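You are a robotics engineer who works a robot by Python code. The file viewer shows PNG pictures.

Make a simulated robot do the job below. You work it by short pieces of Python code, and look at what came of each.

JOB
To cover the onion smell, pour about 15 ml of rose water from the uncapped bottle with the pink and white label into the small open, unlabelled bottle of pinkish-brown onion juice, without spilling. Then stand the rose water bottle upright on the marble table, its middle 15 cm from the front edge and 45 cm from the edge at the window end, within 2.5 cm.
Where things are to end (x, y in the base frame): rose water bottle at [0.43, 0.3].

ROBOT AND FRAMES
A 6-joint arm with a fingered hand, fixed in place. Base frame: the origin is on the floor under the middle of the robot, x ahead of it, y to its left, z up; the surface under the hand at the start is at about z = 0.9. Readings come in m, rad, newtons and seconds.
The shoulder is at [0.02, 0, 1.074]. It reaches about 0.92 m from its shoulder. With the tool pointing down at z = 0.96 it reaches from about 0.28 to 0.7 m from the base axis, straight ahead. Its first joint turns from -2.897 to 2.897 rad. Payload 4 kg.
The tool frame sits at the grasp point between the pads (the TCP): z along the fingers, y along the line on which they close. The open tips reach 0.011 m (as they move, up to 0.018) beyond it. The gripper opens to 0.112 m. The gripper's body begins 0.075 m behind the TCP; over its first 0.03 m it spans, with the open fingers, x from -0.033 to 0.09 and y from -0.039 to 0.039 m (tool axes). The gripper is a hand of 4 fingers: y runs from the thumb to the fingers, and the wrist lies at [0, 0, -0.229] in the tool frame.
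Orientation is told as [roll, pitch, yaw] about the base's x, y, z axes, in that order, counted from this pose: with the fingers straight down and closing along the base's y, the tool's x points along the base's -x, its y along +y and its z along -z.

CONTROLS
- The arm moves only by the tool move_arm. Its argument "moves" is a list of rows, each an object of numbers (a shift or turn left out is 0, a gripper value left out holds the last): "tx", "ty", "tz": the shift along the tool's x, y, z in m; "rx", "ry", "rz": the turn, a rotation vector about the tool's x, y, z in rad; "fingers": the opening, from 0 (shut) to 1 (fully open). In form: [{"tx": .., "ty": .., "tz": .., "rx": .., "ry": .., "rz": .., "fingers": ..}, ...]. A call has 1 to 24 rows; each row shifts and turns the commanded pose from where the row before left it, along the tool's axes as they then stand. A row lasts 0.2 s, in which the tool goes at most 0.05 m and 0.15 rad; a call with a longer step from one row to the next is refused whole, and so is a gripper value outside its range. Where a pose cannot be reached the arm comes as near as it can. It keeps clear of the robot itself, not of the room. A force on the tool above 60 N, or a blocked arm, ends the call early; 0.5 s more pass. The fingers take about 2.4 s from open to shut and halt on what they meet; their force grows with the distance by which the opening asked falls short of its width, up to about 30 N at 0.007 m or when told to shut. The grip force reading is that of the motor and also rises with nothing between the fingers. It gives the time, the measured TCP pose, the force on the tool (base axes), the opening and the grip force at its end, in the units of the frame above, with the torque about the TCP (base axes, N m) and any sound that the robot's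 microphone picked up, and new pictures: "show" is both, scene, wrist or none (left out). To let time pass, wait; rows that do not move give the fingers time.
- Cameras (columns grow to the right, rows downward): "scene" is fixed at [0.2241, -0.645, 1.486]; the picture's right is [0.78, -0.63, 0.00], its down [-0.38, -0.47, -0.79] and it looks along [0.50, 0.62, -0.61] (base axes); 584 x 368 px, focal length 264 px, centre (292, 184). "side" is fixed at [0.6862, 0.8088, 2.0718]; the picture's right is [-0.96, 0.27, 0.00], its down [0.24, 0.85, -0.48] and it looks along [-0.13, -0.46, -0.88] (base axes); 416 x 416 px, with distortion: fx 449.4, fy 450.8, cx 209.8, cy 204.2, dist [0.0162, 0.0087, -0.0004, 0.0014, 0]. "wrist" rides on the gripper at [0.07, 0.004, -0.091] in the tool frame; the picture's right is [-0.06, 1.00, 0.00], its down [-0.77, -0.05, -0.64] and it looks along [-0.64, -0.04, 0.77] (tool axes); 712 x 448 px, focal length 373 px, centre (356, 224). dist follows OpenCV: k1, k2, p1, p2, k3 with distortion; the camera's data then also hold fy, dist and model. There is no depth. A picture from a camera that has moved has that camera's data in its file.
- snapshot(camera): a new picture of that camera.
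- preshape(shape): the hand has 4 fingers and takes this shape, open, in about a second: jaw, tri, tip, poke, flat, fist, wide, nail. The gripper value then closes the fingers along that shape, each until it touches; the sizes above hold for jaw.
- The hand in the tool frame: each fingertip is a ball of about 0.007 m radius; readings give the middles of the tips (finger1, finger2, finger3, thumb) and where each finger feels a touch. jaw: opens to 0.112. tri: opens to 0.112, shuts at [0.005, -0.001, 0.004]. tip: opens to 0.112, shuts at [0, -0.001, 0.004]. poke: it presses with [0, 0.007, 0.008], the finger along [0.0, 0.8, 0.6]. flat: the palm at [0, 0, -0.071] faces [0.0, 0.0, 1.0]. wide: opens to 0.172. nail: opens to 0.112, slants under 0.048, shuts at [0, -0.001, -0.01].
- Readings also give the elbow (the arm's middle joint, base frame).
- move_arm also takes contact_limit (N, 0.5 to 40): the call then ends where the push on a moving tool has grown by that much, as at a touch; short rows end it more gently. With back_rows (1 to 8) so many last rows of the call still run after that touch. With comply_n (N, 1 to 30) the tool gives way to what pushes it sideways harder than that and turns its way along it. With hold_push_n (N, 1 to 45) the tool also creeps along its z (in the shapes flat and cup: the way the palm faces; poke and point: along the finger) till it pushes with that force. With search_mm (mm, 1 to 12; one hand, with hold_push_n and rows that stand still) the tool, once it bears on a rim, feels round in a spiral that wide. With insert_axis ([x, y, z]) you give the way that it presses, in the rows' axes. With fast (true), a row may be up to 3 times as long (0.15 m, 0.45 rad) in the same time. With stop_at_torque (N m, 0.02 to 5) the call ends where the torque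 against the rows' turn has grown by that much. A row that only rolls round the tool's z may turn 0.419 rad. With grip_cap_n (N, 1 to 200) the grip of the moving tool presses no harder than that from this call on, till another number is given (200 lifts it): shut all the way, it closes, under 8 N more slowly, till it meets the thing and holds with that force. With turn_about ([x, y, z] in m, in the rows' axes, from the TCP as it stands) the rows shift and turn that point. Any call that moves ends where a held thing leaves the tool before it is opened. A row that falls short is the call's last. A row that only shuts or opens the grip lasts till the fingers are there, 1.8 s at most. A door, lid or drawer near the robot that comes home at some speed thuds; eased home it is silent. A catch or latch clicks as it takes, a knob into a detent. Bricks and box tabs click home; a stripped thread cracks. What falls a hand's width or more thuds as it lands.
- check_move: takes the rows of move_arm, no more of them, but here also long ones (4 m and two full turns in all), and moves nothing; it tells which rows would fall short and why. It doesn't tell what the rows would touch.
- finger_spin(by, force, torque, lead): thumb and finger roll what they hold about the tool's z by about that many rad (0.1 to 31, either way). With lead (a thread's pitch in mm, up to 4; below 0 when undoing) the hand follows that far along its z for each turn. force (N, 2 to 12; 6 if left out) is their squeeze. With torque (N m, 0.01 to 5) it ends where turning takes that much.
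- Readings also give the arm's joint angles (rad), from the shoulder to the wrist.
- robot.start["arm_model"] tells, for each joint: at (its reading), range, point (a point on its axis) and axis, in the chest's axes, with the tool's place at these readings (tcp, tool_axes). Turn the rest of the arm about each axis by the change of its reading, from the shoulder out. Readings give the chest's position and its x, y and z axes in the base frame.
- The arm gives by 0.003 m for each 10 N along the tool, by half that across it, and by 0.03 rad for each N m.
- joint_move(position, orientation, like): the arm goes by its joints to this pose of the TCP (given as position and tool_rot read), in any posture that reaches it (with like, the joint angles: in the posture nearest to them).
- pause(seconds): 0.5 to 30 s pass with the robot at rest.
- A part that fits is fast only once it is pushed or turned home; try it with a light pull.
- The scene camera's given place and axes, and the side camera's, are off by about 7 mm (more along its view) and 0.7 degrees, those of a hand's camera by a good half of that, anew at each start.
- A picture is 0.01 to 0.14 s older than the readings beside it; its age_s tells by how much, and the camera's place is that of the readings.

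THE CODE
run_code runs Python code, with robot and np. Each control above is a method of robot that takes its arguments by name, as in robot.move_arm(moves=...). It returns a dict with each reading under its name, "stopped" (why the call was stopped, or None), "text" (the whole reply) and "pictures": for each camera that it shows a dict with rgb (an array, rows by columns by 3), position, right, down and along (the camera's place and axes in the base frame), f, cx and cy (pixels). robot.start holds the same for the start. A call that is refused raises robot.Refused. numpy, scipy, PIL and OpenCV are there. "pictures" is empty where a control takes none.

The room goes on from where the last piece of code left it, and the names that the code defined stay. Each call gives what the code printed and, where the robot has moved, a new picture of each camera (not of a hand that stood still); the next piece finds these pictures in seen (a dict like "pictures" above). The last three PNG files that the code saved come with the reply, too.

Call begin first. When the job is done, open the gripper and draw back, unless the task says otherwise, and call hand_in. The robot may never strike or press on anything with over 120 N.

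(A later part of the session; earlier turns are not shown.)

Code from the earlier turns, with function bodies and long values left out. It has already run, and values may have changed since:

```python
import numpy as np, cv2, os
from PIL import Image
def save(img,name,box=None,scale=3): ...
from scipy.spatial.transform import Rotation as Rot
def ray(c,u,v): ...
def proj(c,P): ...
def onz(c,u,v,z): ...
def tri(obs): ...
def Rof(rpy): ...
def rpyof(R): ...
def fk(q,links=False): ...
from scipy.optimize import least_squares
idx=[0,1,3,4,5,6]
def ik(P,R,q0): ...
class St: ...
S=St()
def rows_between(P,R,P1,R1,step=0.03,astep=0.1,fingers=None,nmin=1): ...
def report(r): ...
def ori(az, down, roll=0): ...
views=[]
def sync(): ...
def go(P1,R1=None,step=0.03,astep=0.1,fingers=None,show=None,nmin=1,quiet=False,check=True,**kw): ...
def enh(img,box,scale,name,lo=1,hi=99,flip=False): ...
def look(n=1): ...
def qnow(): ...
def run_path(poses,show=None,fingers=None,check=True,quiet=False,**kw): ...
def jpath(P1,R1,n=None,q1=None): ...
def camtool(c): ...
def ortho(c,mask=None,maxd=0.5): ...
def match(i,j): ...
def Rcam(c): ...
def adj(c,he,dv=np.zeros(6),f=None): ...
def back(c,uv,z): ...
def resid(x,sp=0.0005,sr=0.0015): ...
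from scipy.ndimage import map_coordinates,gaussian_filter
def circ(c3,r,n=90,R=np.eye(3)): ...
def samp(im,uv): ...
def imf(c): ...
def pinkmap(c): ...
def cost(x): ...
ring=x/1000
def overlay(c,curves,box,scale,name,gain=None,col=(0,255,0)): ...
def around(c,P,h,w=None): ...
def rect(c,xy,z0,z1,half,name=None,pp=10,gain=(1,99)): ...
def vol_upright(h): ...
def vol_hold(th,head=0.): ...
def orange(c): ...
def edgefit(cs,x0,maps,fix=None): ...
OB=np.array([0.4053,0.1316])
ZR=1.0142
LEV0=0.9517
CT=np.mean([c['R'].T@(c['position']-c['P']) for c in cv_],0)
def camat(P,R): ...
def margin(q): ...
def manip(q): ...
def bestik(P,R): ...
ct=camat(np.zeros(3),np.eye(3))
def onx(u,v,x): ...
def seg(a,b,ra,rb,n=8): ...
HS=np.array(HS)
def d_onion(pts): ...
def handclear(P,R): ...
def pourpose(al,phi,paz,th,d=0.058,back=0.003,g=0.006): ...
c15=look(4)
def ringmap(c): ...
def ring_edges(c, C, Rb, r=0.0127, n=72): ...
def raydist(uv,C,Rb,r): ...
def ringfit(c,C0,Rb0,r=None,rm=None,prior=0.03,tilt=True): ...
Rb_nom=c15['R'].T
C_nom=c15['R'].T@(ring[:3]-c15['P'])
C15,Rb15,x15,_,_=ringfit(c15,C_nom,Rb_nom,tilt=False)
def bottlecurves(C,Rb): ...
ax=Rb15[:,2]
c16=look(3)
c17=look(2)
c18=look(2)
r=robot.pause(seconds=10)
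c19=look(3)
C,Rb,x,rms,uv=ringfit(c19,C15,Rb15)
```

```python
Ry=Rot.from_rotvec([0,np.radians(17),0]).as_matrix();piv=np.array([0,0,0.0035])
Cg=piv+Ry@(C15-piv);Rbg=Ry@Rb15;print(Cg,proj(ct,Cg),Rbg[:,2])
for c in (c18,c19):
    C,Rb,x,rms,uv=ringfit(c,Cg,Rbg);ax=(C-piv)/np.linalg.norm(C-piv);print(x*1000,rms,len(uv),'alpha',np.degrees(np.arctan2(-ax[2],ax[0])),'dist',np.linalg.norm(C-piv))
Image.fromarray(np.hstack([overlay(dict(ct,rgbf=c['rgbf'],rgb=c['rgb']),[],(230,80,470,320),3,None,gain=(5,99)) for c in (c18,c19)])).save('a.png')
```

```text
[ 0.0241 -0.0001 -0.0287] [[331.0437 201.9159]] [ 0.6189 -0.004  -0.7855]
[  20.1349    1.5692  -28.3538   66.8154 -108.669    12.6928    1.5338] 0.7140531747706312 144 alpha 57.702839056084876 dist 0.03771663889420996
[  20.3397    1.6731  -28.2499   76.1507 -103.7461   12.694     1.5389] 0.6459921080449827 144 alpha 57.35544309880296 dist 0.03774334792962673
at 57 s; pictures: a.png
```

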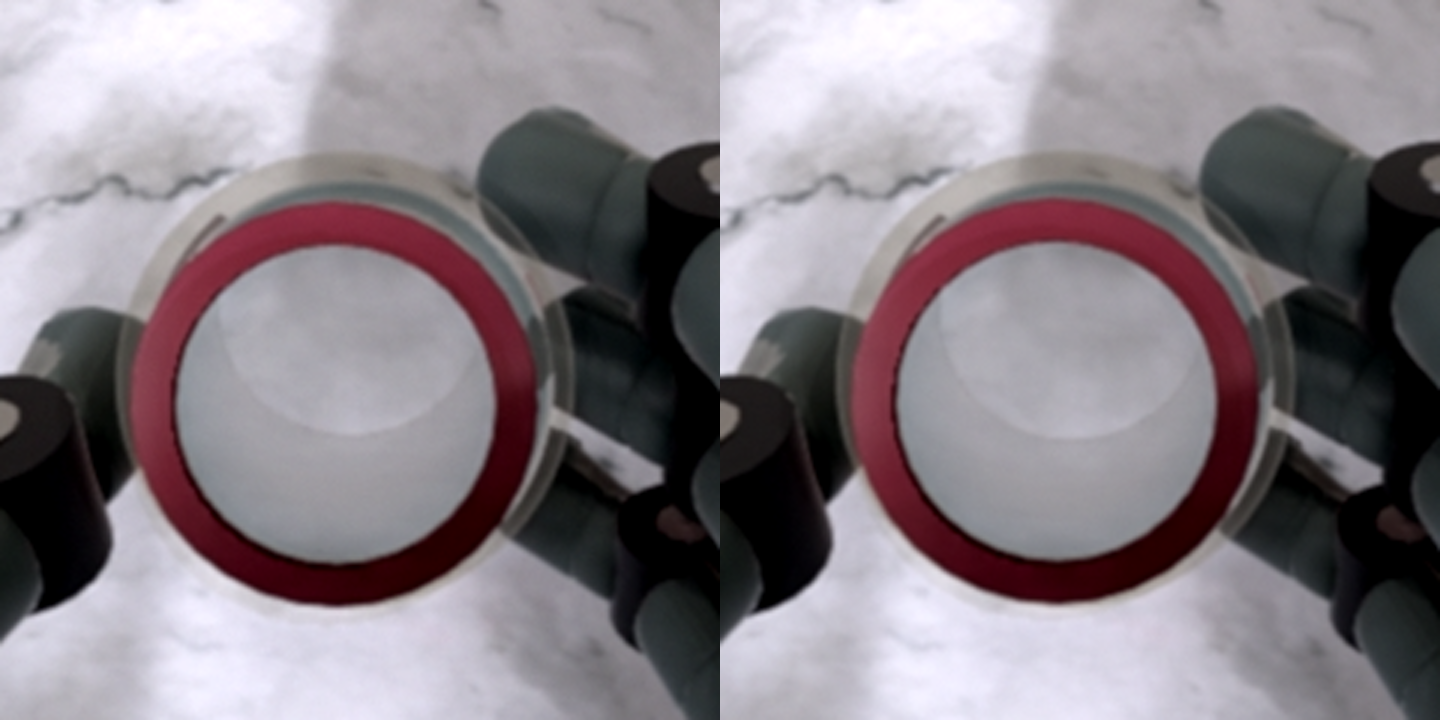

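```python
Cb,Rbb=C.copy(),Rb.copy()
def track(n=2,verbose=True):
    global Cb,Rbb
    c=look(n);ax0=(Cb-piv)/np.linalg.norm(Cb-piv)
    v=np.cross(Rbb[:,2],ax0);R0b=Rot.from_rotvec(v).as_matrix()@Rbb
    C,Rb,x,rms,uv=ringfit(c,Cb,R0b,prior=0.02)
    ax=(C-piv)/np.linalg.norm(C-piv)
    if verbose: print(' ring',C*1000,'rms',round(rms,2),len(uv),'alpha',round(np.degrees(np.arctan2(-ax[2],ax[0])),2),'world axis',c['R']@ax)
    if rms<2 and len(uv)>60: Cb,Rbb=C,Rb
    else: print(' RING LOST')
    return c
Pp=S.P+S.R@piv+[0,0,0.015]
go(Pp-S.R@piv,S.R,step=0.005);track()
for al in (39,43,47):
    R=ori(12,al);go(Pp-R@piv,R,astep=0.02);print(S.last['fingertips']);c=track()
```

```text
t 58.3 pos [0.5363 0.0815 1.0006] err mm [-0.0343  0.4687  1.7763] rot err [ 0.0042 -0.0033 -0.0029] F [0.1, 0.5, -0.9] w 0.0321 gf 9.8 stop None q [-0.101, 0.463, 0.0, 2.365, -0.11, -0.642, 1.447]
 ring [ 20.3172   1.6877 -28.2875] rms 0.6 144 alpha 57.42 world axis [-0.3667 -0.1257  0.9218]
t 59.6 pos [0.5367 0.0803 0.9998] err mm [ 0.2219 -0.7618  0.7812] rot err [-0.0016 -0.0043 -0.002 ] F [0.2, -0.3, -2.0] w 0.0321 gf 9.9 stop None q [-0.11, 0.44, 0.0, 2.323, -0.086, -0.51, 1.466]
[[0.0182, 0.0197, 0.005], [0.0004, 0.025, 0.0039], [-0.0189, 0.0192, 0.0044], [0.0002, -0.0253, 0.003]]
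 ring [ 20.2814   1.6742 -28.3286] rms 0.6 144 alpha 57.49 world axis [-0.3051 -0.1071  0.9463]
t 60.6 pos [0.5376 0.081  1.0012] err mm [ 0.9652 -0.0952  1.9968] rot err [ 0.0003 -0.0047 -0.0026] F [0.2, -0.2, -0.4] w 0.032 gf 10.0 stop None q [-0.117, 0.424, 0.0, 2.276, -0.07, -0.382, 1.484]
[[0.0182, 0.0197, 0.005], [0.0004, 0.025, 0.0039], [-0.0189, 0.0192, 0.0044], [0.0002, -0.0253, 0.003]]
 ring [ 20.2288   1.3279 -28.2818] rms 0.62 144 alpha 57.52 world axis [-0.2426 -0.0862  0.9663]
t 61.8 pos [0.5373 0.0815 1.0004] err mm [0.4962 0.3689 1.024 ] rot err [ 0.0009  0.0027 -0.0015] F [-0.2, -0.1, -1.0] w 0.032 gf 10.2 stop None q [-0.12, 0.415, 0.0, 2.227, -0.063, -0.246, 1.492]
[[0.0182, 0.0197, 0.005], [0.0004, 0.025, 0.0039], [-0.0189, 0.0192, 0.0044], [0.0002, -0.0253, 0.003]]
 ring [ 20.1776   1.2292 -28.3323] rms 0.61 144 alpha 57.63 world axis [-0.171  -0.0709  0.9827]
at 62 s; pictures: scene, wrist, side
```

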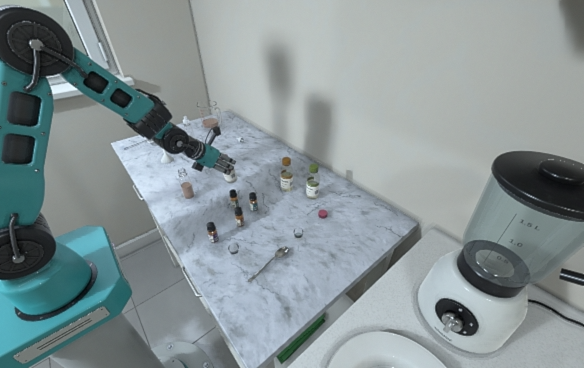

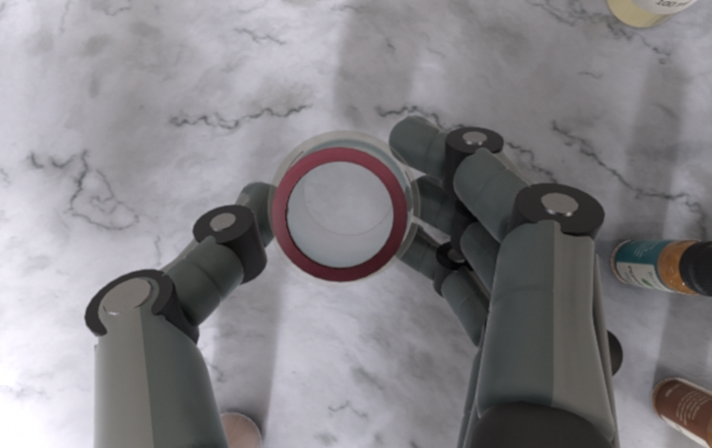

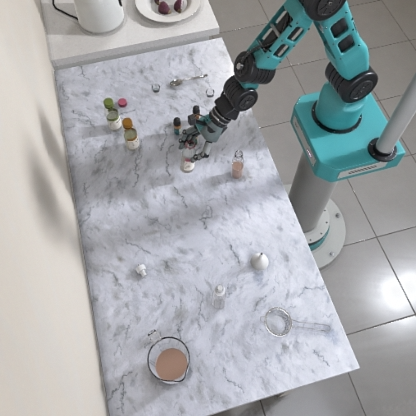

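```python
for al in (52,57.5):
    R=ori(12,al);go(Pp-R@piv,R,astep=0.02);c=track(4)
print(S.last['text'])
overlay(dict(ct,rgbf=c['rgbf'],rgb=c['rgb']),[],(230,80,470,320),5,'a.png',gain=(15,99));
for al in (57.5,):
  for phi,haz in ((0,20),(20,20),(40,10),(55,0),(70,-5),(80,-10),(90,-10),(100,-10)):
    P,R=pourpose(al,phi,haz+phi,78,0.052);c=camat(P,R);q,e=bestik(P,R)
    print(al,phi,'clear mm',round(1000*min(handclear(*pourpose(al,phi,haz+phi,th,0.052)) for th in (70,78)),1),'rim',proj(c,[*OB,ZR])[0].round(),'lev0',proj(c,[*OB,LEV0])[0].round(),'lev1',proj(c,[*OB,LEV0+0.0175])[0].round(),'ik',e,round(margin(q),2),'cam',c['position'])
```

```text
t 63.0 pos [0.539  0.0824 1.0016] err mm [1.9691 1.2206 2.0257] rot err [ 0.002  -0.0055 -0.0032] F [0.1, -0.5, -0.4] w 0.032 gf 10.1 stop None q [-0.127, 0.412, 0.0, 2.161, -0.049, -0.099, 1.504]
 ring [ 20.0936   1.2257 -28.4305] rms 0.61 144 alpha 57.82 world axis [-0.098  -0.0545  0.9937]
t 64.3 pos [0.5386 0.0814 1.0017] err mm [1.3008 0.1636 1.9319] rot err [-0.0004 -0.006   0.0011] F [0.4, -0.4, -1.1] w 0.032 gf 9.9 stop None q [-0.131, 0.417, 0.0, 2.084, -0.042, 0.07, 1.506]
 ring [ 19.9517   1.2117 -28.5006] rms 0.66 144 alpha 58.06 world axis [-0.0088 -0.033   0.9994]
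time: 64.3
position: [0.5386, 0.0814, 1.0017]
tool_rot: [0.002, 0.573, -2.93]
wrist_force: [0.4, -0.4, -1.1]
ft_torque: [-0.03, 0.0, -0.03]
grip_width: 0.032
grip_force: 9.9
shape: jaw
fingertips: [[0.0182, 0.0197, 0.005], [0.0004, 0.025, 0.0039], [-0.0189, 0.0192, 0.0044], [0.0002, -0.0253, 0.003]]
touch: [[0.0168, 0.0148, 0.0034], [-0.0006, 0.02, 0.0042], [-0.0167, 0.0151, 0.0066], [-0.0003, -0.0193, 0.003]]
joint angles: [-0.131, 0.417, 0.0, 2.084, -0.042, 0.07, 1.506]
elbow: [0.2113, 0.0231, 1.4131]
joints allow a turn about the tool's z of: [1.396, -4.363]
chest position: [0.0008, -0.0009, 1.074]
chest axes: [[1.0, 0.0, 0.0], [0.0, 1.0, 0.0], [0.0, 0.0, 1.0]]
57.5 0 clear mm 26.5 rim [317. 115.] lev0 [ 302. -233.] lev1 [ 306. -141.] ik 0.0 0.37 cam [0.463  0.1442 1.0367]
57.5 20 clear mm 29.6 rim [280. 125.] lev0 [ 155. -187.] lev1 [ 187. -106.] ik 0.0063 0.0 cam [0.4561 0.161  1.0398]
57.5 40 clear mm 23.2 rim [250. 146.] lev0 [ 40. -91.] lev1 [ 94. -31.] ik 0.0012 0.0 cam [0.4505 0.1681 1.0434]
57.5 55 clear mm 15.9 rim [233. 168.] lev0 [-16.   2.] lev1 [47. 43.] ik 0.0021 0.0 cam [0.4467 0.1715 1.0463]
57.5 70 clear mm 8.1 rim [223. 194.] lev0 [-43. 102.] lev1 [ 22. 125.] ik 0.0 0.01 cam [0.4382 0.1779 1.0491]
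57.5 80 clear mm 2.3 rim [220. 212.] lev0 [-47. 170.] lev1 [ 17. 180.] ik 0.0006 0.0 cam [0.433  0.1806 1.0507]
57.5 90 clear mm -5.6 rim [221. 230.] lev0 [-39. 236.] lev1 [ 23. 234.] ik 0.0 0.01 cam [0.4228 0.1846 1.0522]
57.5 100 clear mm -13.9 rim [224. 248.] lev0 [-22. 298.] lev1 [ 36. 286.] ik 0.0008 0.0 cam [0.4118 0.1865 1.0534]
at 64 s; pictures: scene, wrist, side, a.png
```

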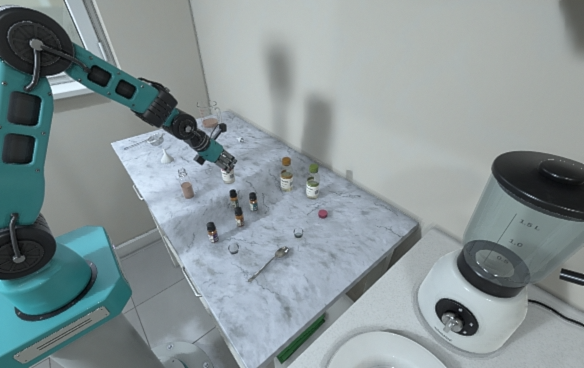

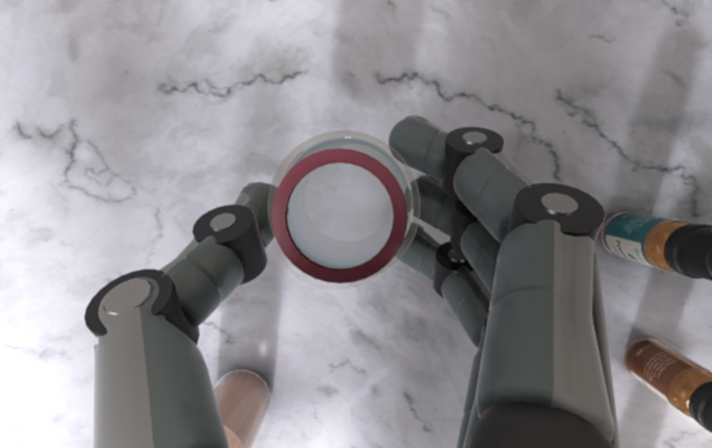

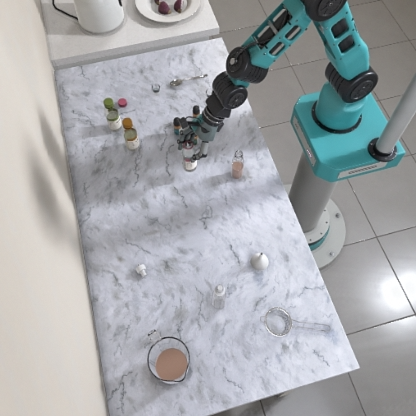

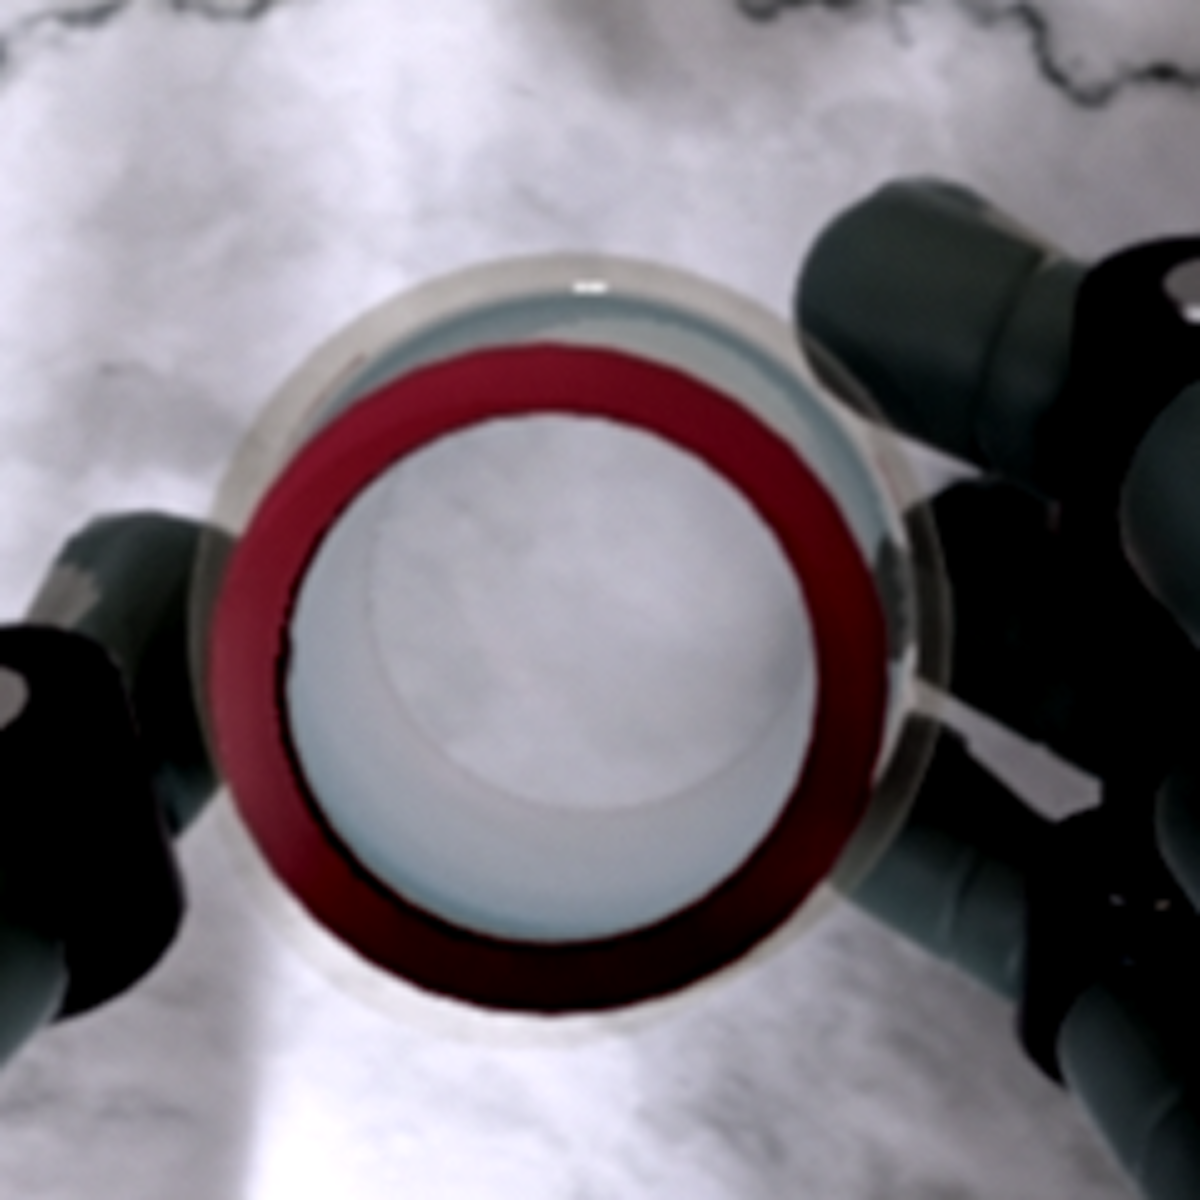

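```python
cU=views[-1]
C,Rb,x,rms,uv=ringfit(cU,Cb,Rbb,prior=0.02)
SC=12.55/12.693
Cr=CT+(C-CT)*SC
sh=np.array([(575,252),(190,625),(950,625),(835,893),(300,357),(800,328)])/5+[230-0.4,80-0.4]
lp=np.array([(535,1050),(300,960),(750,975)])/5+[230-0.4,80-0.4]
def frame(ax):
    y=np.cross(ax,[0,0,1.]);y=np.array([0,-1.,0])-ax*(-ax[1]);y/=np.linalg.norm(y);return np.stack([np.cross(y,ax),y,ax],1)
def f(x):
    ax=np.array([np.cos(x[0]),x[1],-np.sin(x[0])]);ax/=np.linalg.norm(ax);Rx=frame(ax)
    def sd(uv,C,r):
        p=proj(ct,circ(C,r,360,Rx));c=p.mean(0)
        dmin=np.linalg.norm(uv[:,None]-p[None],axis=2);k=dmin.argmin(1)
        return np.linalg.norm(uv-c,axis=1)-np.linalg.norm(p[k]-c,axis=1)
    return np.r_[sd(sh,Cr-0.024*ax,x[2]),sd(lp,Cr+0.0145*ax,0.0113)]
so=least_squares(f,[1.0,0.03,0.0206],x_scale=[0.01,0.01,0.001]);print(so.x,np.degrees(so.x[0]),so.fun)
AX0=np.array([np.cos(so.x[0]),so.x[1],-np.sin(so.x[0])]);AX0/=np.linalg.norm(AX0);CR0=Cr.copy()
PIV=CR0-AX0*((CR0-piv)@AX0);print('ring',CR0,'axis',AX0,'pivot',PIV,frame(AX0))
B=St();B.C=CR0.copy();B.ax=AX0.copy()
def tiltR(paz,th):
    e=np.array([np.cos(np.radians(paz)),np.sin(np.radians(paz)),0])
    return Rot.from_rotvec(np.cross([0,0,1],e)*np.radians(th)).as_matrix(),e
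def toolR(phi,paz,th):
    T,e=tiltR(paz,th);return T@Rot.from_euler('z',paz-phi,degrees=True).as_matrix()@frame(B.ax).T
def pose(phi,paz,th,back=0.003,g=0.006,side=0.0):
    T,e=tiltR(paz,th);R=toolR(phi,paz,th)
    lip=np.r_[OB,ZR+g]-back*e+side*np.cross([0,0,1],e)
    return lip-T@(0.0113*e)-R@(B.C+0.0145*B.ax),R
for phi in (45,55,62):
  for haz in (-45,-30,-15,0,15,30,45,60,75,90,105,120):
    P,R=pose(phi,haz+phi,80);c=camat(P,R);q,e=bestik(P,R)
    if e<0.001: print(phi,haz,'clear',round(1000*handclear(*pose(phi,haz+phi,75)),1),'rim',proj(c,[*OB,ZR])[0].round(),'lev0',proj(c,[*OB,LEV0])[0].round(),'lev1',proj(c,[*OB,LEV0+0.0175])[0].round(),'q',q.round(2),'m',round(margin(q),2),'man',round(manip(q),2))
```

```text
[0.9956 0.0373 0.0205] 57.0456300845559 [-0.0897 -0.414   0.4928 -1.1254  0.5101  0.553  -1.5495 -0.7144 -0.5549]
ring [ 0.0205  0.0013 -0.0292] axis [ 0.5436  0.0373 -0.8385] pivot [-0.0005 -0.0001  0.0032] [[ 0.8391  0.0203  0.5436]
 [ 0.     -0.9993  0.0373]
 [ 0.544  -0.0313 -0.8385]]
45 -45 clear 23.4 rim [252. 154.] lev0 [ -4. -80.] lev1 [ 63. -19.] q [-0.37  0.82  0.    1.5  -0.33  1.88  2.78] m 0.12 man 0.16
45 15 clear 23.4 rim [252. 154.] lev0 [ -4. -80.] lev1 [ 63. -19.] q [-0.83  0.78  0.    1.82  1.4   0.96  0.74] m 0.06 man 0.25
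45 30 clear 23.4 rim [252. 154.] lev0 [ -4. -80.] lev1 [ 63. -19.] q [-0.87  0.7   0.    2.    1.24  0.75  0.82] m 0.22 man 0.34
45 45 clear 23.4 rim [252. 154.] lev0 [ -4. -80.] lev1 [ 63. -19.] q [-0.9   0.63  0.    2.18  1.15  0.51  0.83] m 0.32 man 0.41
45 60 clear 23.4 rim [252. 154.] lev0 [ -4. -80.] lev1 [ 63. -19.] q [-0.9   0.56  0.    2.33  1.08  0.25  0.81] m 0.23 man 0.41
45 75 clear 23.4 rim [252. 154.] lev0 [ -4. -80.] lev1 [ 63. -19.] q [-0.88  0.52  0.    2.47  1.03 -0.04  0.75] m 0.09 man 0.35
55 15 clear 18.3 rim [241. 170.] lev0 [-43. -12.] lev1 [31. 35.] q [-0.89  0.77  0.    1.97  1.34  0.78  0.97] m 0.12 man 0.32
55 30 clear 18.3 rim [241. 170.] lev0 [-43. -12.] lev1 [31. 35.] q [-0.93  0.69  0.    2.16  1.23  0.55  1.03] m 0.24 man 0.4
55 45 clear 18.3 rim [241. 170.] lev0 [-43. -12.] lev1 [31. 35.] q [-0.94  0.63  0.    2.33  1.16  0.28  1.05] m 0.23 man 0.41
55 60 clear 18.3 rim [241. 170.] lev0 [-43. -12.] lev1 [31. 35.] q [-0.93  0.59  0.    2.49  1.13 -0.02  1.04] m 0.08 man 0.35
62 15 clear 14.7 rim [235. 182.] lev0 [-62.  38.] lev1 [14. 75.] q [-0.93  0.76  0.    2.07  1.32  0.65  1.13] m 0.14 man 0.36
62 30 clear 14.7 rim [235. 182.] lev0 [-62.  38.] lev1 [14. 75.] q [-0.96  0.7   0.    2.26  1.23  0.4   1.19] m 0.23 man 0.41
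62 45 clear 14.7 rim [235. 182.] lev0 [-62.  38.] lev1 [14. 75.] q [-0.96  0.66  0.    2.44  1.19  0.11  1.23] m 0.13 man 0.38
at 64 s; pictures: none, as the robot has not moved
```

```python
PHI,PAZ=55,87
def track(n=2,verbose=True,update=True):
    c=look(n)
    Craw=CT+(B.C-CT)/SC
    C,Rb,x,rms,uv=ringfit(c,Craw,frame(B.ax),prior=0.01)
    Cn=CT+(C-CT)*SC
    ax=(Cn-PIV)/np.linalg.norm(Cn-PIV)
    ok=rms<2 and len(uv)>60
    if verbose: print(' ring d mm',(Cn-CR0)*1000,'rms',round(rms,2),len(uv),'tilt',round(np.degrees(np.arccos((c['R']@ax)[2])),2),'' if ok else 'LOST')
    if ok and update: B.C,B.ax=Cn,ax
    c['BC'],c['Bax']=B.C.copy(),B.ax.copy()
    return c
def bottlepts(P,R):
    hh=np.array([0,10,30,50,70,82,86,90,95,100,105,106.5,108,109.5,111,114,117,120,122.6]);rr=np.array([21,21,21,21,21,21,20.3,18.7,16.2,13.9,11.9,14.2,14.2,14.2,11.3,11.3,11.3,11.3,11.3])
    F=frame(B.ax);return P+np.vstack([circ(B.C+B.ax*(h-108)/1000,r/1000,48,F) for h,r in zip(hh,rr)])@R.T
def evalpath(ps):
    q=qnow()
    for P,R in ps:
        q,e=ik(P,R,q);bp=bottlepts(P,R);hp=P+HS[:,:3]@R.T
        print(P.round(3),'tilt',round(np.degrees(np.arccos(min(1,(R@B.ax)[2]))),1),'q',q[idx].round(2),'e',round(e,4),'m',round(margin(q),2),'man',round(manip(q),2),'hand-onion',round(1000*handclear(P,R)),'bottle-onion',round(1000*d_onion(bp).min(),1),'low',round(min(bp[:,2].min(),(hp[:,2]-HS[:,3]).min()),3))
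def pv(p,th,phi=None,paz=None):
    R=toolR(phi or PHI,paz or PAZ,th);return np.array(p)-R@PIV,R
ps=[pv([0.5395,0.083,1.06],0,55,67),pv([0.53,0.08,1.10],0),pv([0.51,0.075,1.10],20),pv([0.49,0.07,1.10],40),pv([0.47,0.07,1.10],55),pose(PHI,PAZ,60,g=0.08),pose(PHI,PAZ,60,g=0.04),pose(PHI,PAZ,62,g=0.015),pose(PHI,PAZ,68,g=0.008),pose(PHI,PAZ,74),pose(PHI,PAZ,80)]
evalpath(ps)
for P,R in ps[:5]:
    go(P,R,step=0.01,astep=0.035);c=track()
```

```text
[0.538 0.083 1.063] tilt 0.0 q [-0.16  0.31  2.01  0.01  0.25  1.51] e 0.0 m 0.56 man 0.43 hand-onion 108 bottle-onion 104.8 low 0.991
[0.529 0.079 1.103] tilt 0.0 q [ 0.01  0.26  1.94 -0.29  0.41  1.19] e 0.0 m 0.63 man 0.43 hand-onion 125 bottle-onion 103.9 low 1.031
[0.509 0.075 1.103] tilt 20.0 q [-0.25  0.23  1.94  0.18  0.51  1.04] e 0.0 m 0.62 man 0.43 hand-onion 107 bottle-onion 100.4 low 1.028
[0.489 0.071 1.103] tilt 40.0 q [-0.51  0.28  1.94  0.65  0.55  0.89] e 0.0 m 0.62 man 0.41 hand-onion 89 bottle-onion 102.1 low 1.033
[0.469 0.072 1.102] tilt 55.0 q [-0.67  0.37  1.96  0.96  0.55  0.79] e 0.0 m 0.51 man 0.39 hand-onion 74 bottle-onion 95.6 low 1.043
[0.401 0.079 1.08 ] tilt 60.0 q [-0.84  0.35  2.18  1.02  0.55  0.98] e 0.0 m 0.39 man 0.42 hand-onion 48 bottle-onion 56.1 low 1.025
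[0.401 0.079 1.04 ] tilt 60.0 q [-0.84  0.42  2.24  0.95  0.47  1.11] e 0.0 m 0.33 man 0.43 hand-onion 22 bottle-onion 24.0 low 0.985
[0.401 0.079 1.016] tilt 62.0 q [-0.84  0.49  2.25  0.95  0.43  1.16] e 0.0 m 0.31 man 0.43 hand-onion 16 bottle-onion 6.8 low 0.963
[0.401 0.078 1.015] tilt 68.0 q [-0.88  0.56  2.23  1.04  0.46  1.14] e 0.0 m 0.33 man 0.42 hand-onion 17 bottle-onion 3.2 low 0.967
[0.401 0.077 1.018] tilt 74.0 q [-0.91  0.62  2.21  1.12  0.49  1.09] e 0.0 m 0.34 man 0.41 hand-onion 18 bottle-onion 3.4 low 0.977
[0.401 0.077 1.023] tilt 80.0 q [-0.93  0.68  2.18  1.21  0.51  1.03] e 0.0 m 0.25 man 0.4 hand-onion 20 bottle-onion 4.6 low 0.989
t 66.1 pos [0.5379 0.0834 1.0637] err mm [-0.3136  0.7117  0.7652] rot err [0.0061 0.0012 0.002 ] F [0.3, -0.7, -2.2] w 0.032 gf 9.8 stop None q [-0.159, 0.307, 0.0, 2.009, 0.0, 0.25, 1.51]
 ring d mm [-0.081   0.0065  0.0841] rms 0.68 144 tilt 0.38 
t 68.5 pos [0.5295 0.0788 1.1054] err mm [ 0.6022 -0.4671  2.4652] rot err [-0.0027  0.0002  0.0005] F [0.3, 0.8, -1.0] w 0.0319 gf 10.0 stop None q [0.009, 0.258, 0.0, 1.932, -0.293, 0.419, 1.185]
 ring d mm [-0.9544 -0.1123 -0.2397] rms 0.78 144 tilt 1.33 
t 71.0 pos [0.5086 0.076  1.1045] err mm [-0.3528  0.683   1.4721] rot err [0.0002 0.0021 0.0056] F [-0.7, 0.2, -1.2] w 0.032 gf 9.7 stop None q [-0.253, 0.227, 0.0, 1.937, 0.18, 0.515, 1.037]
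 ring d mm [-0.8947 -0.0246 -0.2198] rms 0.53 144 tilt 19.29 
t 73.3 pos [0.4898 0.0714 1.1027] err mm [ 0.7938  0.0646 -0.0557] rot err [-0.0045  0.002   0.0022] F [-0.4, 0.4, -1.5] w 0.032 gf 10.3 stop None q [-0.506, 0.284, 0.0, 1.939, 0.653, 0.546, 0.88]
 ring d mm [-1.1716  0.0818 -0.8086] rms 3.82 142 tilt 38.98 LOST
t 75.2 pos [0.4698 0.073  1.1057] err mm [0.7588 0.9959 3.3699] rot err [0.0006 0.0031 0.0041] F [0.2, 0.5, -1.0] w 0.032 gf 9.9 stop None q [-0.672, 0.367, 0.0, 1.951, 0.958, 0.552, 0.78]
 ring d mm [-1.492   0.0933 -0.8435] rms 2.97 144 tilt 53.41 LOST
at 75 s; pictures: scene, wrist, side
```

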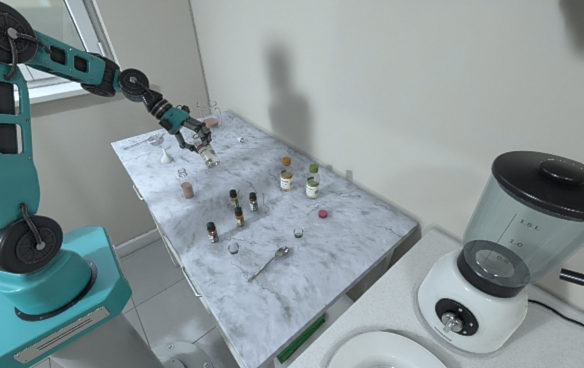

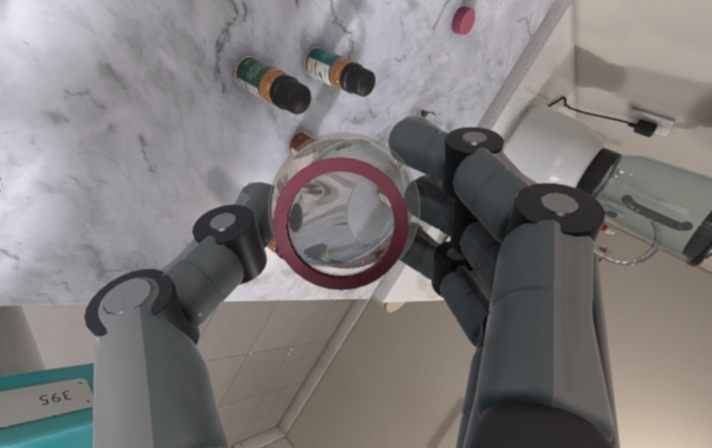

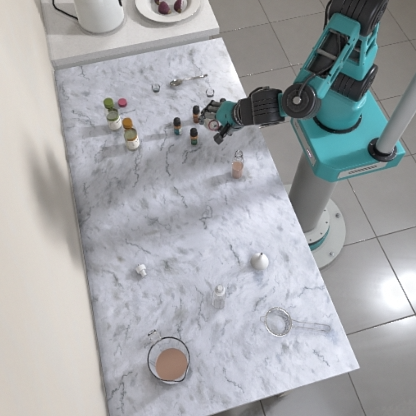

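```python
def ringmap(c):
    a=imf(c);return gaussian_filter((a[...,0]+1.2*a[...,2]-2.2*a[...,1])/(a.sum(2)/3+15),0.6)
def ring_edges(c,C,Rb,r=0.0127,n=90):
    m=ringmap(c);pc=proj(ct,C)[0];pts=proj(ct,circ(C,r,n,Rb));O=[];I=[]
    for p in pts:
        d=p-pc;L=np.linalg.norm(d);d/=L;t=np.arange(-22,22,0.2);uv=p+t[:,None]*d
        v=samp(m,uv);k=np.argmax(gaussian_filter(v,10))
        if v[k]<0.35: continue
        th=0.36*v[k]+0.03
        a=k
        while a<len(t)-1 and v[a]>th:a+=1
        b=k
        while b>0 and v[b]>th:b-=1
        if a<len(t)-1 and b>0 and 11<t[a]-t[b]<19: O.append(uv[a]);I.append(uv[b])
    return np.array(O),np.array(I)
def rf(c):
    C,Rb,x,rms,uv=ringfit(c,CT+(B.C-CT)/SC,frame(B.ax),prior=0.01);return (CT+(C-CT)*SC-CR0)*1000,round(rms,2),len(uv),x[6]*1000
print('ref',rf(cU))
for c in views[-5:]: print(rf(c))
for i in range(3):
    r=robot.pause(seconds=8);S.last=r;c=track();print(r['mean force'],r['fingertips'])
overlay(dict(ct,rgbf=c['rgbf'],rgb=c['rgb']),bottlecurves(B.C,frame(B.ax))[:2],(230,100,450,320),5,'a.png',gain=(5,99));
```

```text
ref (array([-0.1051, -0.0075,  0.1812]), np.float64(0.63), 180, np.float64(1.4404872840434055))
(array([-0.1555, -0.0029,  0.1665]), np.float64(0.64), 180, np.float64(1.440660192055022))
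(array([-1.0131, -0.1236, -0.1801]), np.float64(0.63), 180, np.float64(1.438054369736764))
(array([-0.9067, -0.0137, -0.2293]), np.float64(0.71), 180, np.float64(1.498121221494717))
(array([-1.3084,  0.0466, -0.5705]), np.float64(1.2), 176, np.float64(1.5058233325209809))
(array([-1.5726,  0.0947, -0.7726]), np.float64(1.02), 180, np.float64(1.4496906002248695))
 ring d mm [-1.6426  0.0785 -0.7697] rms 1.01 180 tilt 53.35 
[-0.03, -0.09, -1.05] [[0.0189, 0.0202, 0.005], [0.0008, 0.0243, 0.0039], [-0.0187, 0.0198, 0.0048], [0.0002, -0.0253, 0.003]]
 ring d mm [-1.635   0.0714 -0.7679] rms 0.95 180 tilt 53.36 
[0.07, 0.08, -1.1] [[0.0189, 0.0202, 0.005], [0.0008, 0.0243, 0.0039], [-0.0187, 0.0198, 0.0048], [0.0002, -0.0253, 0.003]]
 ring d mm [-1.6471  0.072  -0.7674] rms 0.94 180 tilt 53.35 
[-0.01, -0.03, -1.07] [[0.0189, 0.0202, 0.005], [0.0008, 0.0243, 0.0039], [-0.0187, 0.0198, 0.0048], [0.0002, -0.0253, 0.003]]
at 99 s; pictures: scene, wrist, side, a.png
```

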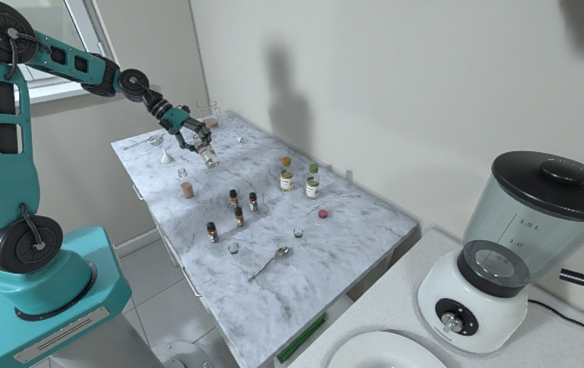

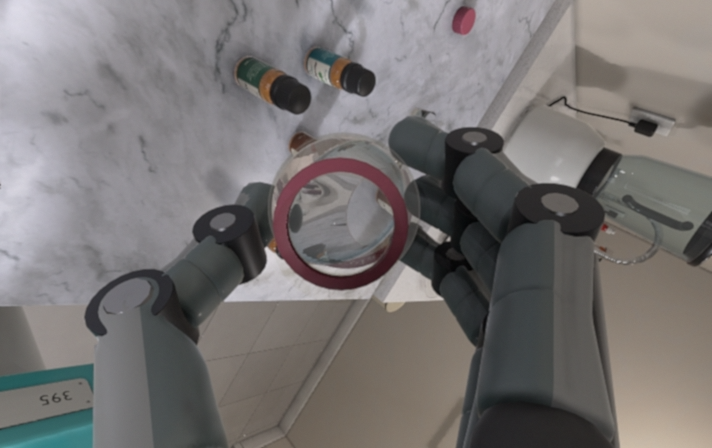

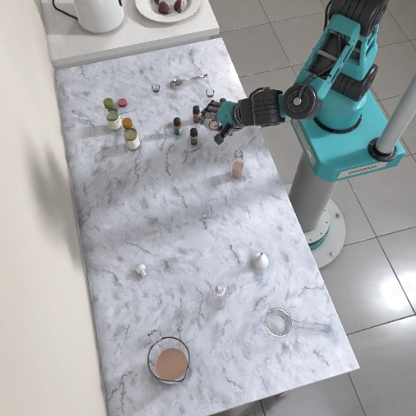

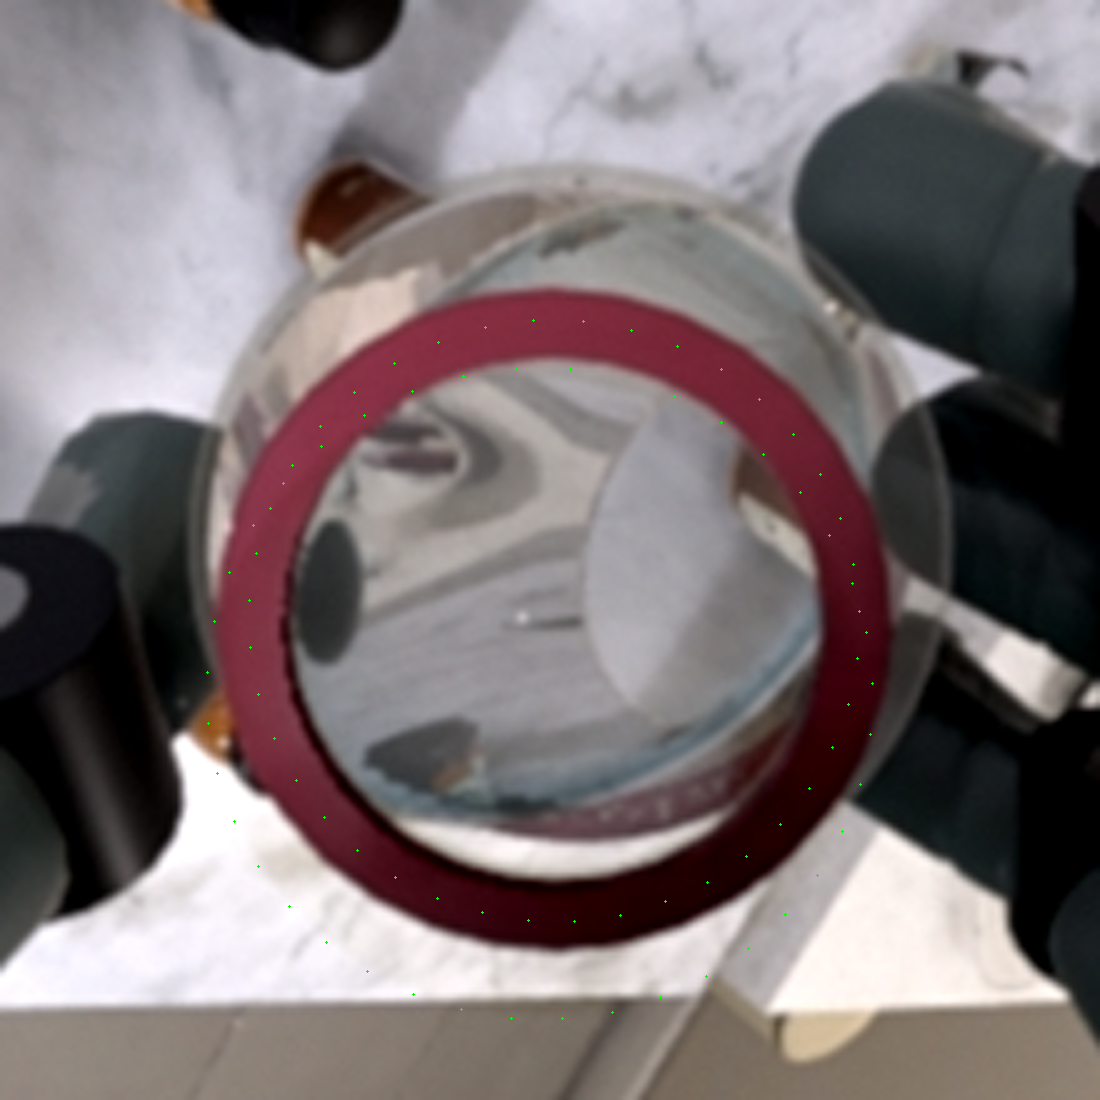

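```python
def ovl(c,name='a.png',he_=True,extra=[]):
    cc=dict(camat(c['P'],c['R']),rgbf=c['rgbf'],rgb=c['rgb']) if he_ is True else he_
    F=frame(c['Bax']);L=c['P']+circ(c['BC']+0.0145*c['Bax'],0.0113,40,F)@c['R'].T
    return overlay(cc,[circ([*OB,ZR],0.0103,40),circ([*OB,LEV0],0.01646,40),L]+extra,(0,0,712,448),2,name)
go(*pose(PHI,PAZ,58,g=0.08),step=0.008,astep=0.02);c=track()
go(*pose(PHI,PAZ,60,g=0.04),step=0.006,astep=0.02);c=track(3)
ovl(c);
```

```text
t 101.6 pos [0.4031 0.0801 1.0802] err mm [1.4574 0.0706 2.272 ] rot err [0.0023 0.0037 0.0023] F [-0.6, -0.5, -0.2] w 0.0319 gf 10.5 stop None q [-0.829, 0.354, 0.0, 2.143, 1.019, 0.585, 0.965]
 ring d mm [-1.9489  0.0722 -0.9238] rms 0.77 180 tilt 57.58 
t 104.0 pos [0.4016 0.0791 1.0419] err mm [-0.0374 -0.4209  2.2634] rot err [-0.0027  0.0011  0.0015] F [-0.9, 0.7, -1.5] w 0.0329 gf 9.1 stop None q [-0.838, 0.454, 0.0, 2.189, 0.995, 0.527, 1.07]
 ring d mm [-2.772   0.3193 -1.86  ] rms 0.91 180 tilt 58.88
at 105 s; pictures: scene, wrist, side, a.png
```

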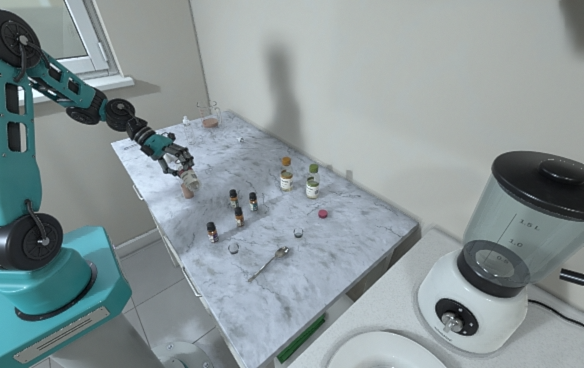

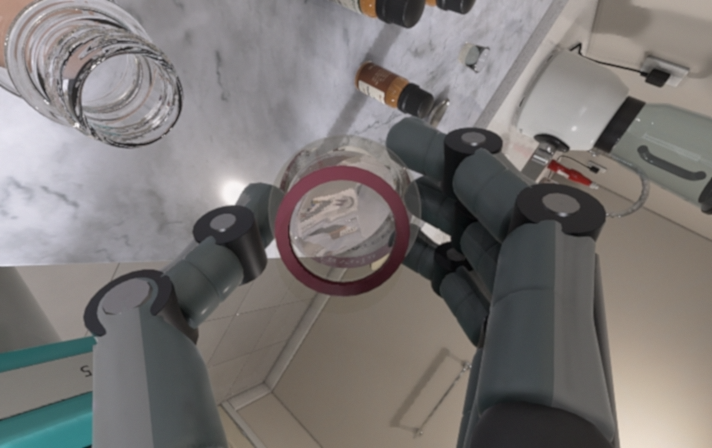

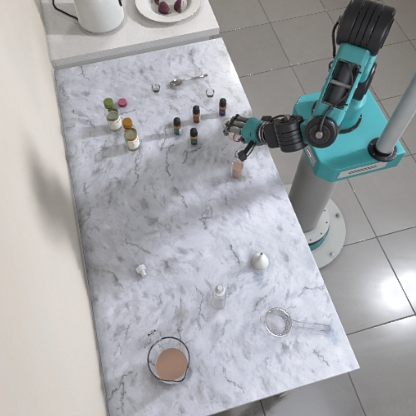

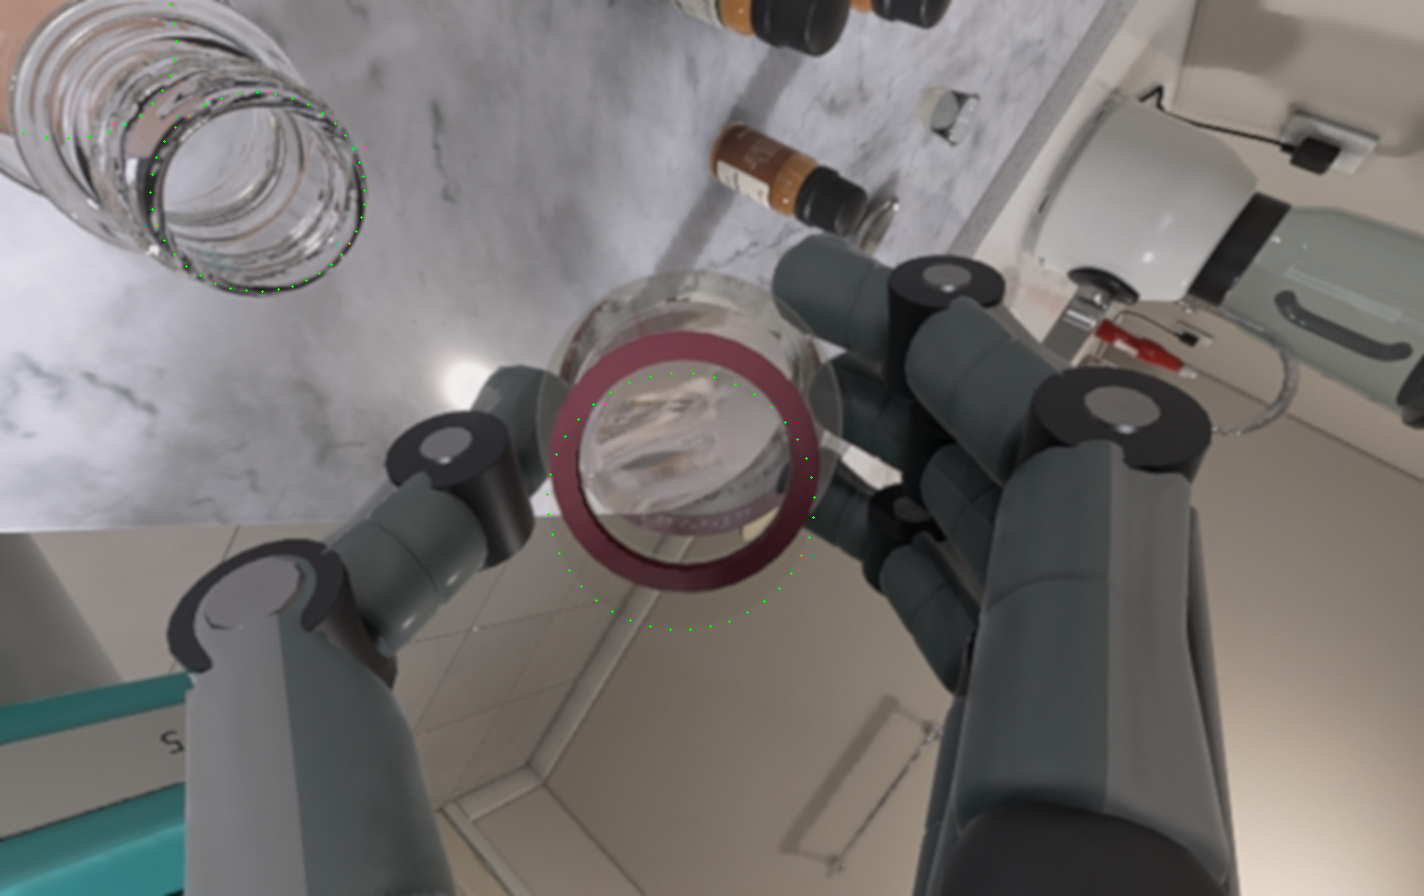

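```python
print(S.last['text'])
for th in (62,58,62,58,62):
    go(*pose(PHI,PAZ,th,g=0.04),step=0.004,astep=0.01,quiet=True);c=track();print(S.last['grip_force'],S.last['grip_width'],S.last['fingertips'])
c=track(5)
overlay(dict(ct,rgbf=c['rgbf'],rgb=c['rgb']),bottlecurves(B.C,frame(B.ax))[:2]+[circ(B.C-0.024*B.ax,0.0205,40,frame(B.ax))],(230,110,450,330),5,'a.png',gain=(15,85));
```

```text
time: 104.0
position: [0.4016, 0.0791, 1.0419]
tool_rot: [0.839, -0.201, -2.417]
wrist_force: [-0.9, 0.7, -1.5]
ft_torque: [0.03, -0.02, 0.0]
grip_width: 0.0329
grip_force: 9.1
shape: jaw
fingertips: [[0.0184, 0.0193, 0.0034], [0.0001, 0.0253, 0.0038], [-0.0191, 0.0199, 0.0031], [0.0002, -0.0253, 0.003]]
touch: [[0.0178, 0.0144, 0.0018], [-0.0006, 0.0197, 0.0037], [-0.0174, 0.0144, 0.0041], [-0.0002, -0.0205, 0.0029]]
joint angles: [-0.838, 0.454, 0.0, 2.189, 0.995, 0.527, 1.07]
elbow: [0.1556, 0.1528, 1.4079]
joints allow a turn about the tool's z of: [1.92, -4.014]
chest position: [0.0008, -0.0008, 1.074]
chest axes: [[1.0, 0.0, 0.0], [0.0, 1.0, -0.0001], [0.0, 0.0001, 1.0]]
 ring d mm [-2.9365  0.3521 -1.829 ] rms 0.69 180 tilt 62.0 
9.4 0.0329 [[0.0184, 0.0193, 0.0034], [0.0001, 0.0253, 0.0038], [-0.0191, 0.0199, 0.0031], [0.0002, -0.0253, 0.003]]
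 ring d mm [-2.9048  0.3433 -1.9157] rms 0.73 180 tilt 58.08 
9.6 0.0329 [[0.0184, 0.0193, 0.0034], [0.0001, 0.0253, 0.0038], [-0.0191, 0.0199, 0.0031], [0.0002, -0.0253, 0.003]]
 ring d mm [-3.0301  0.3691 -1.8586] rms 0.68 180 tilt 61.7 
10.6 0.0329 [[0.0184, 0.0193, 0.0034], [0.0001, 0.0253, 0.0038], [-0.0191, 0.0199, 0.0031], [0.0002, -0.0253, 0.003]]
 ring d mm [-3.0099  0.3693 -1.9361] rms 0.72 180 tilt 58.24 
10.2 0.0329 [[0.0184, 0.0193, 0.0034], [0.0001, 0.0253, 0.0038], [-0.0191, 0.0199, 0.0031], [0.0002, -0.0253, 0.003]]
 ring d mm [-3.1201  0.3922 -1.9167] rms 0.69 180 tilt 61.9 
9.8 0.0329 [[0.0184, 0.0193, 0.0034], [0.0001, 0.0253, 0.0038], [-0.0191, 0.0199, 0.0031], [0.0002, -0.0253, 0.003]]
 ring d mm [-3.1303  0.3915 -1.9002] rms 0.69 180 tilt 61.89
at 118 s; pictures: scene, wrist, side, a.png
```

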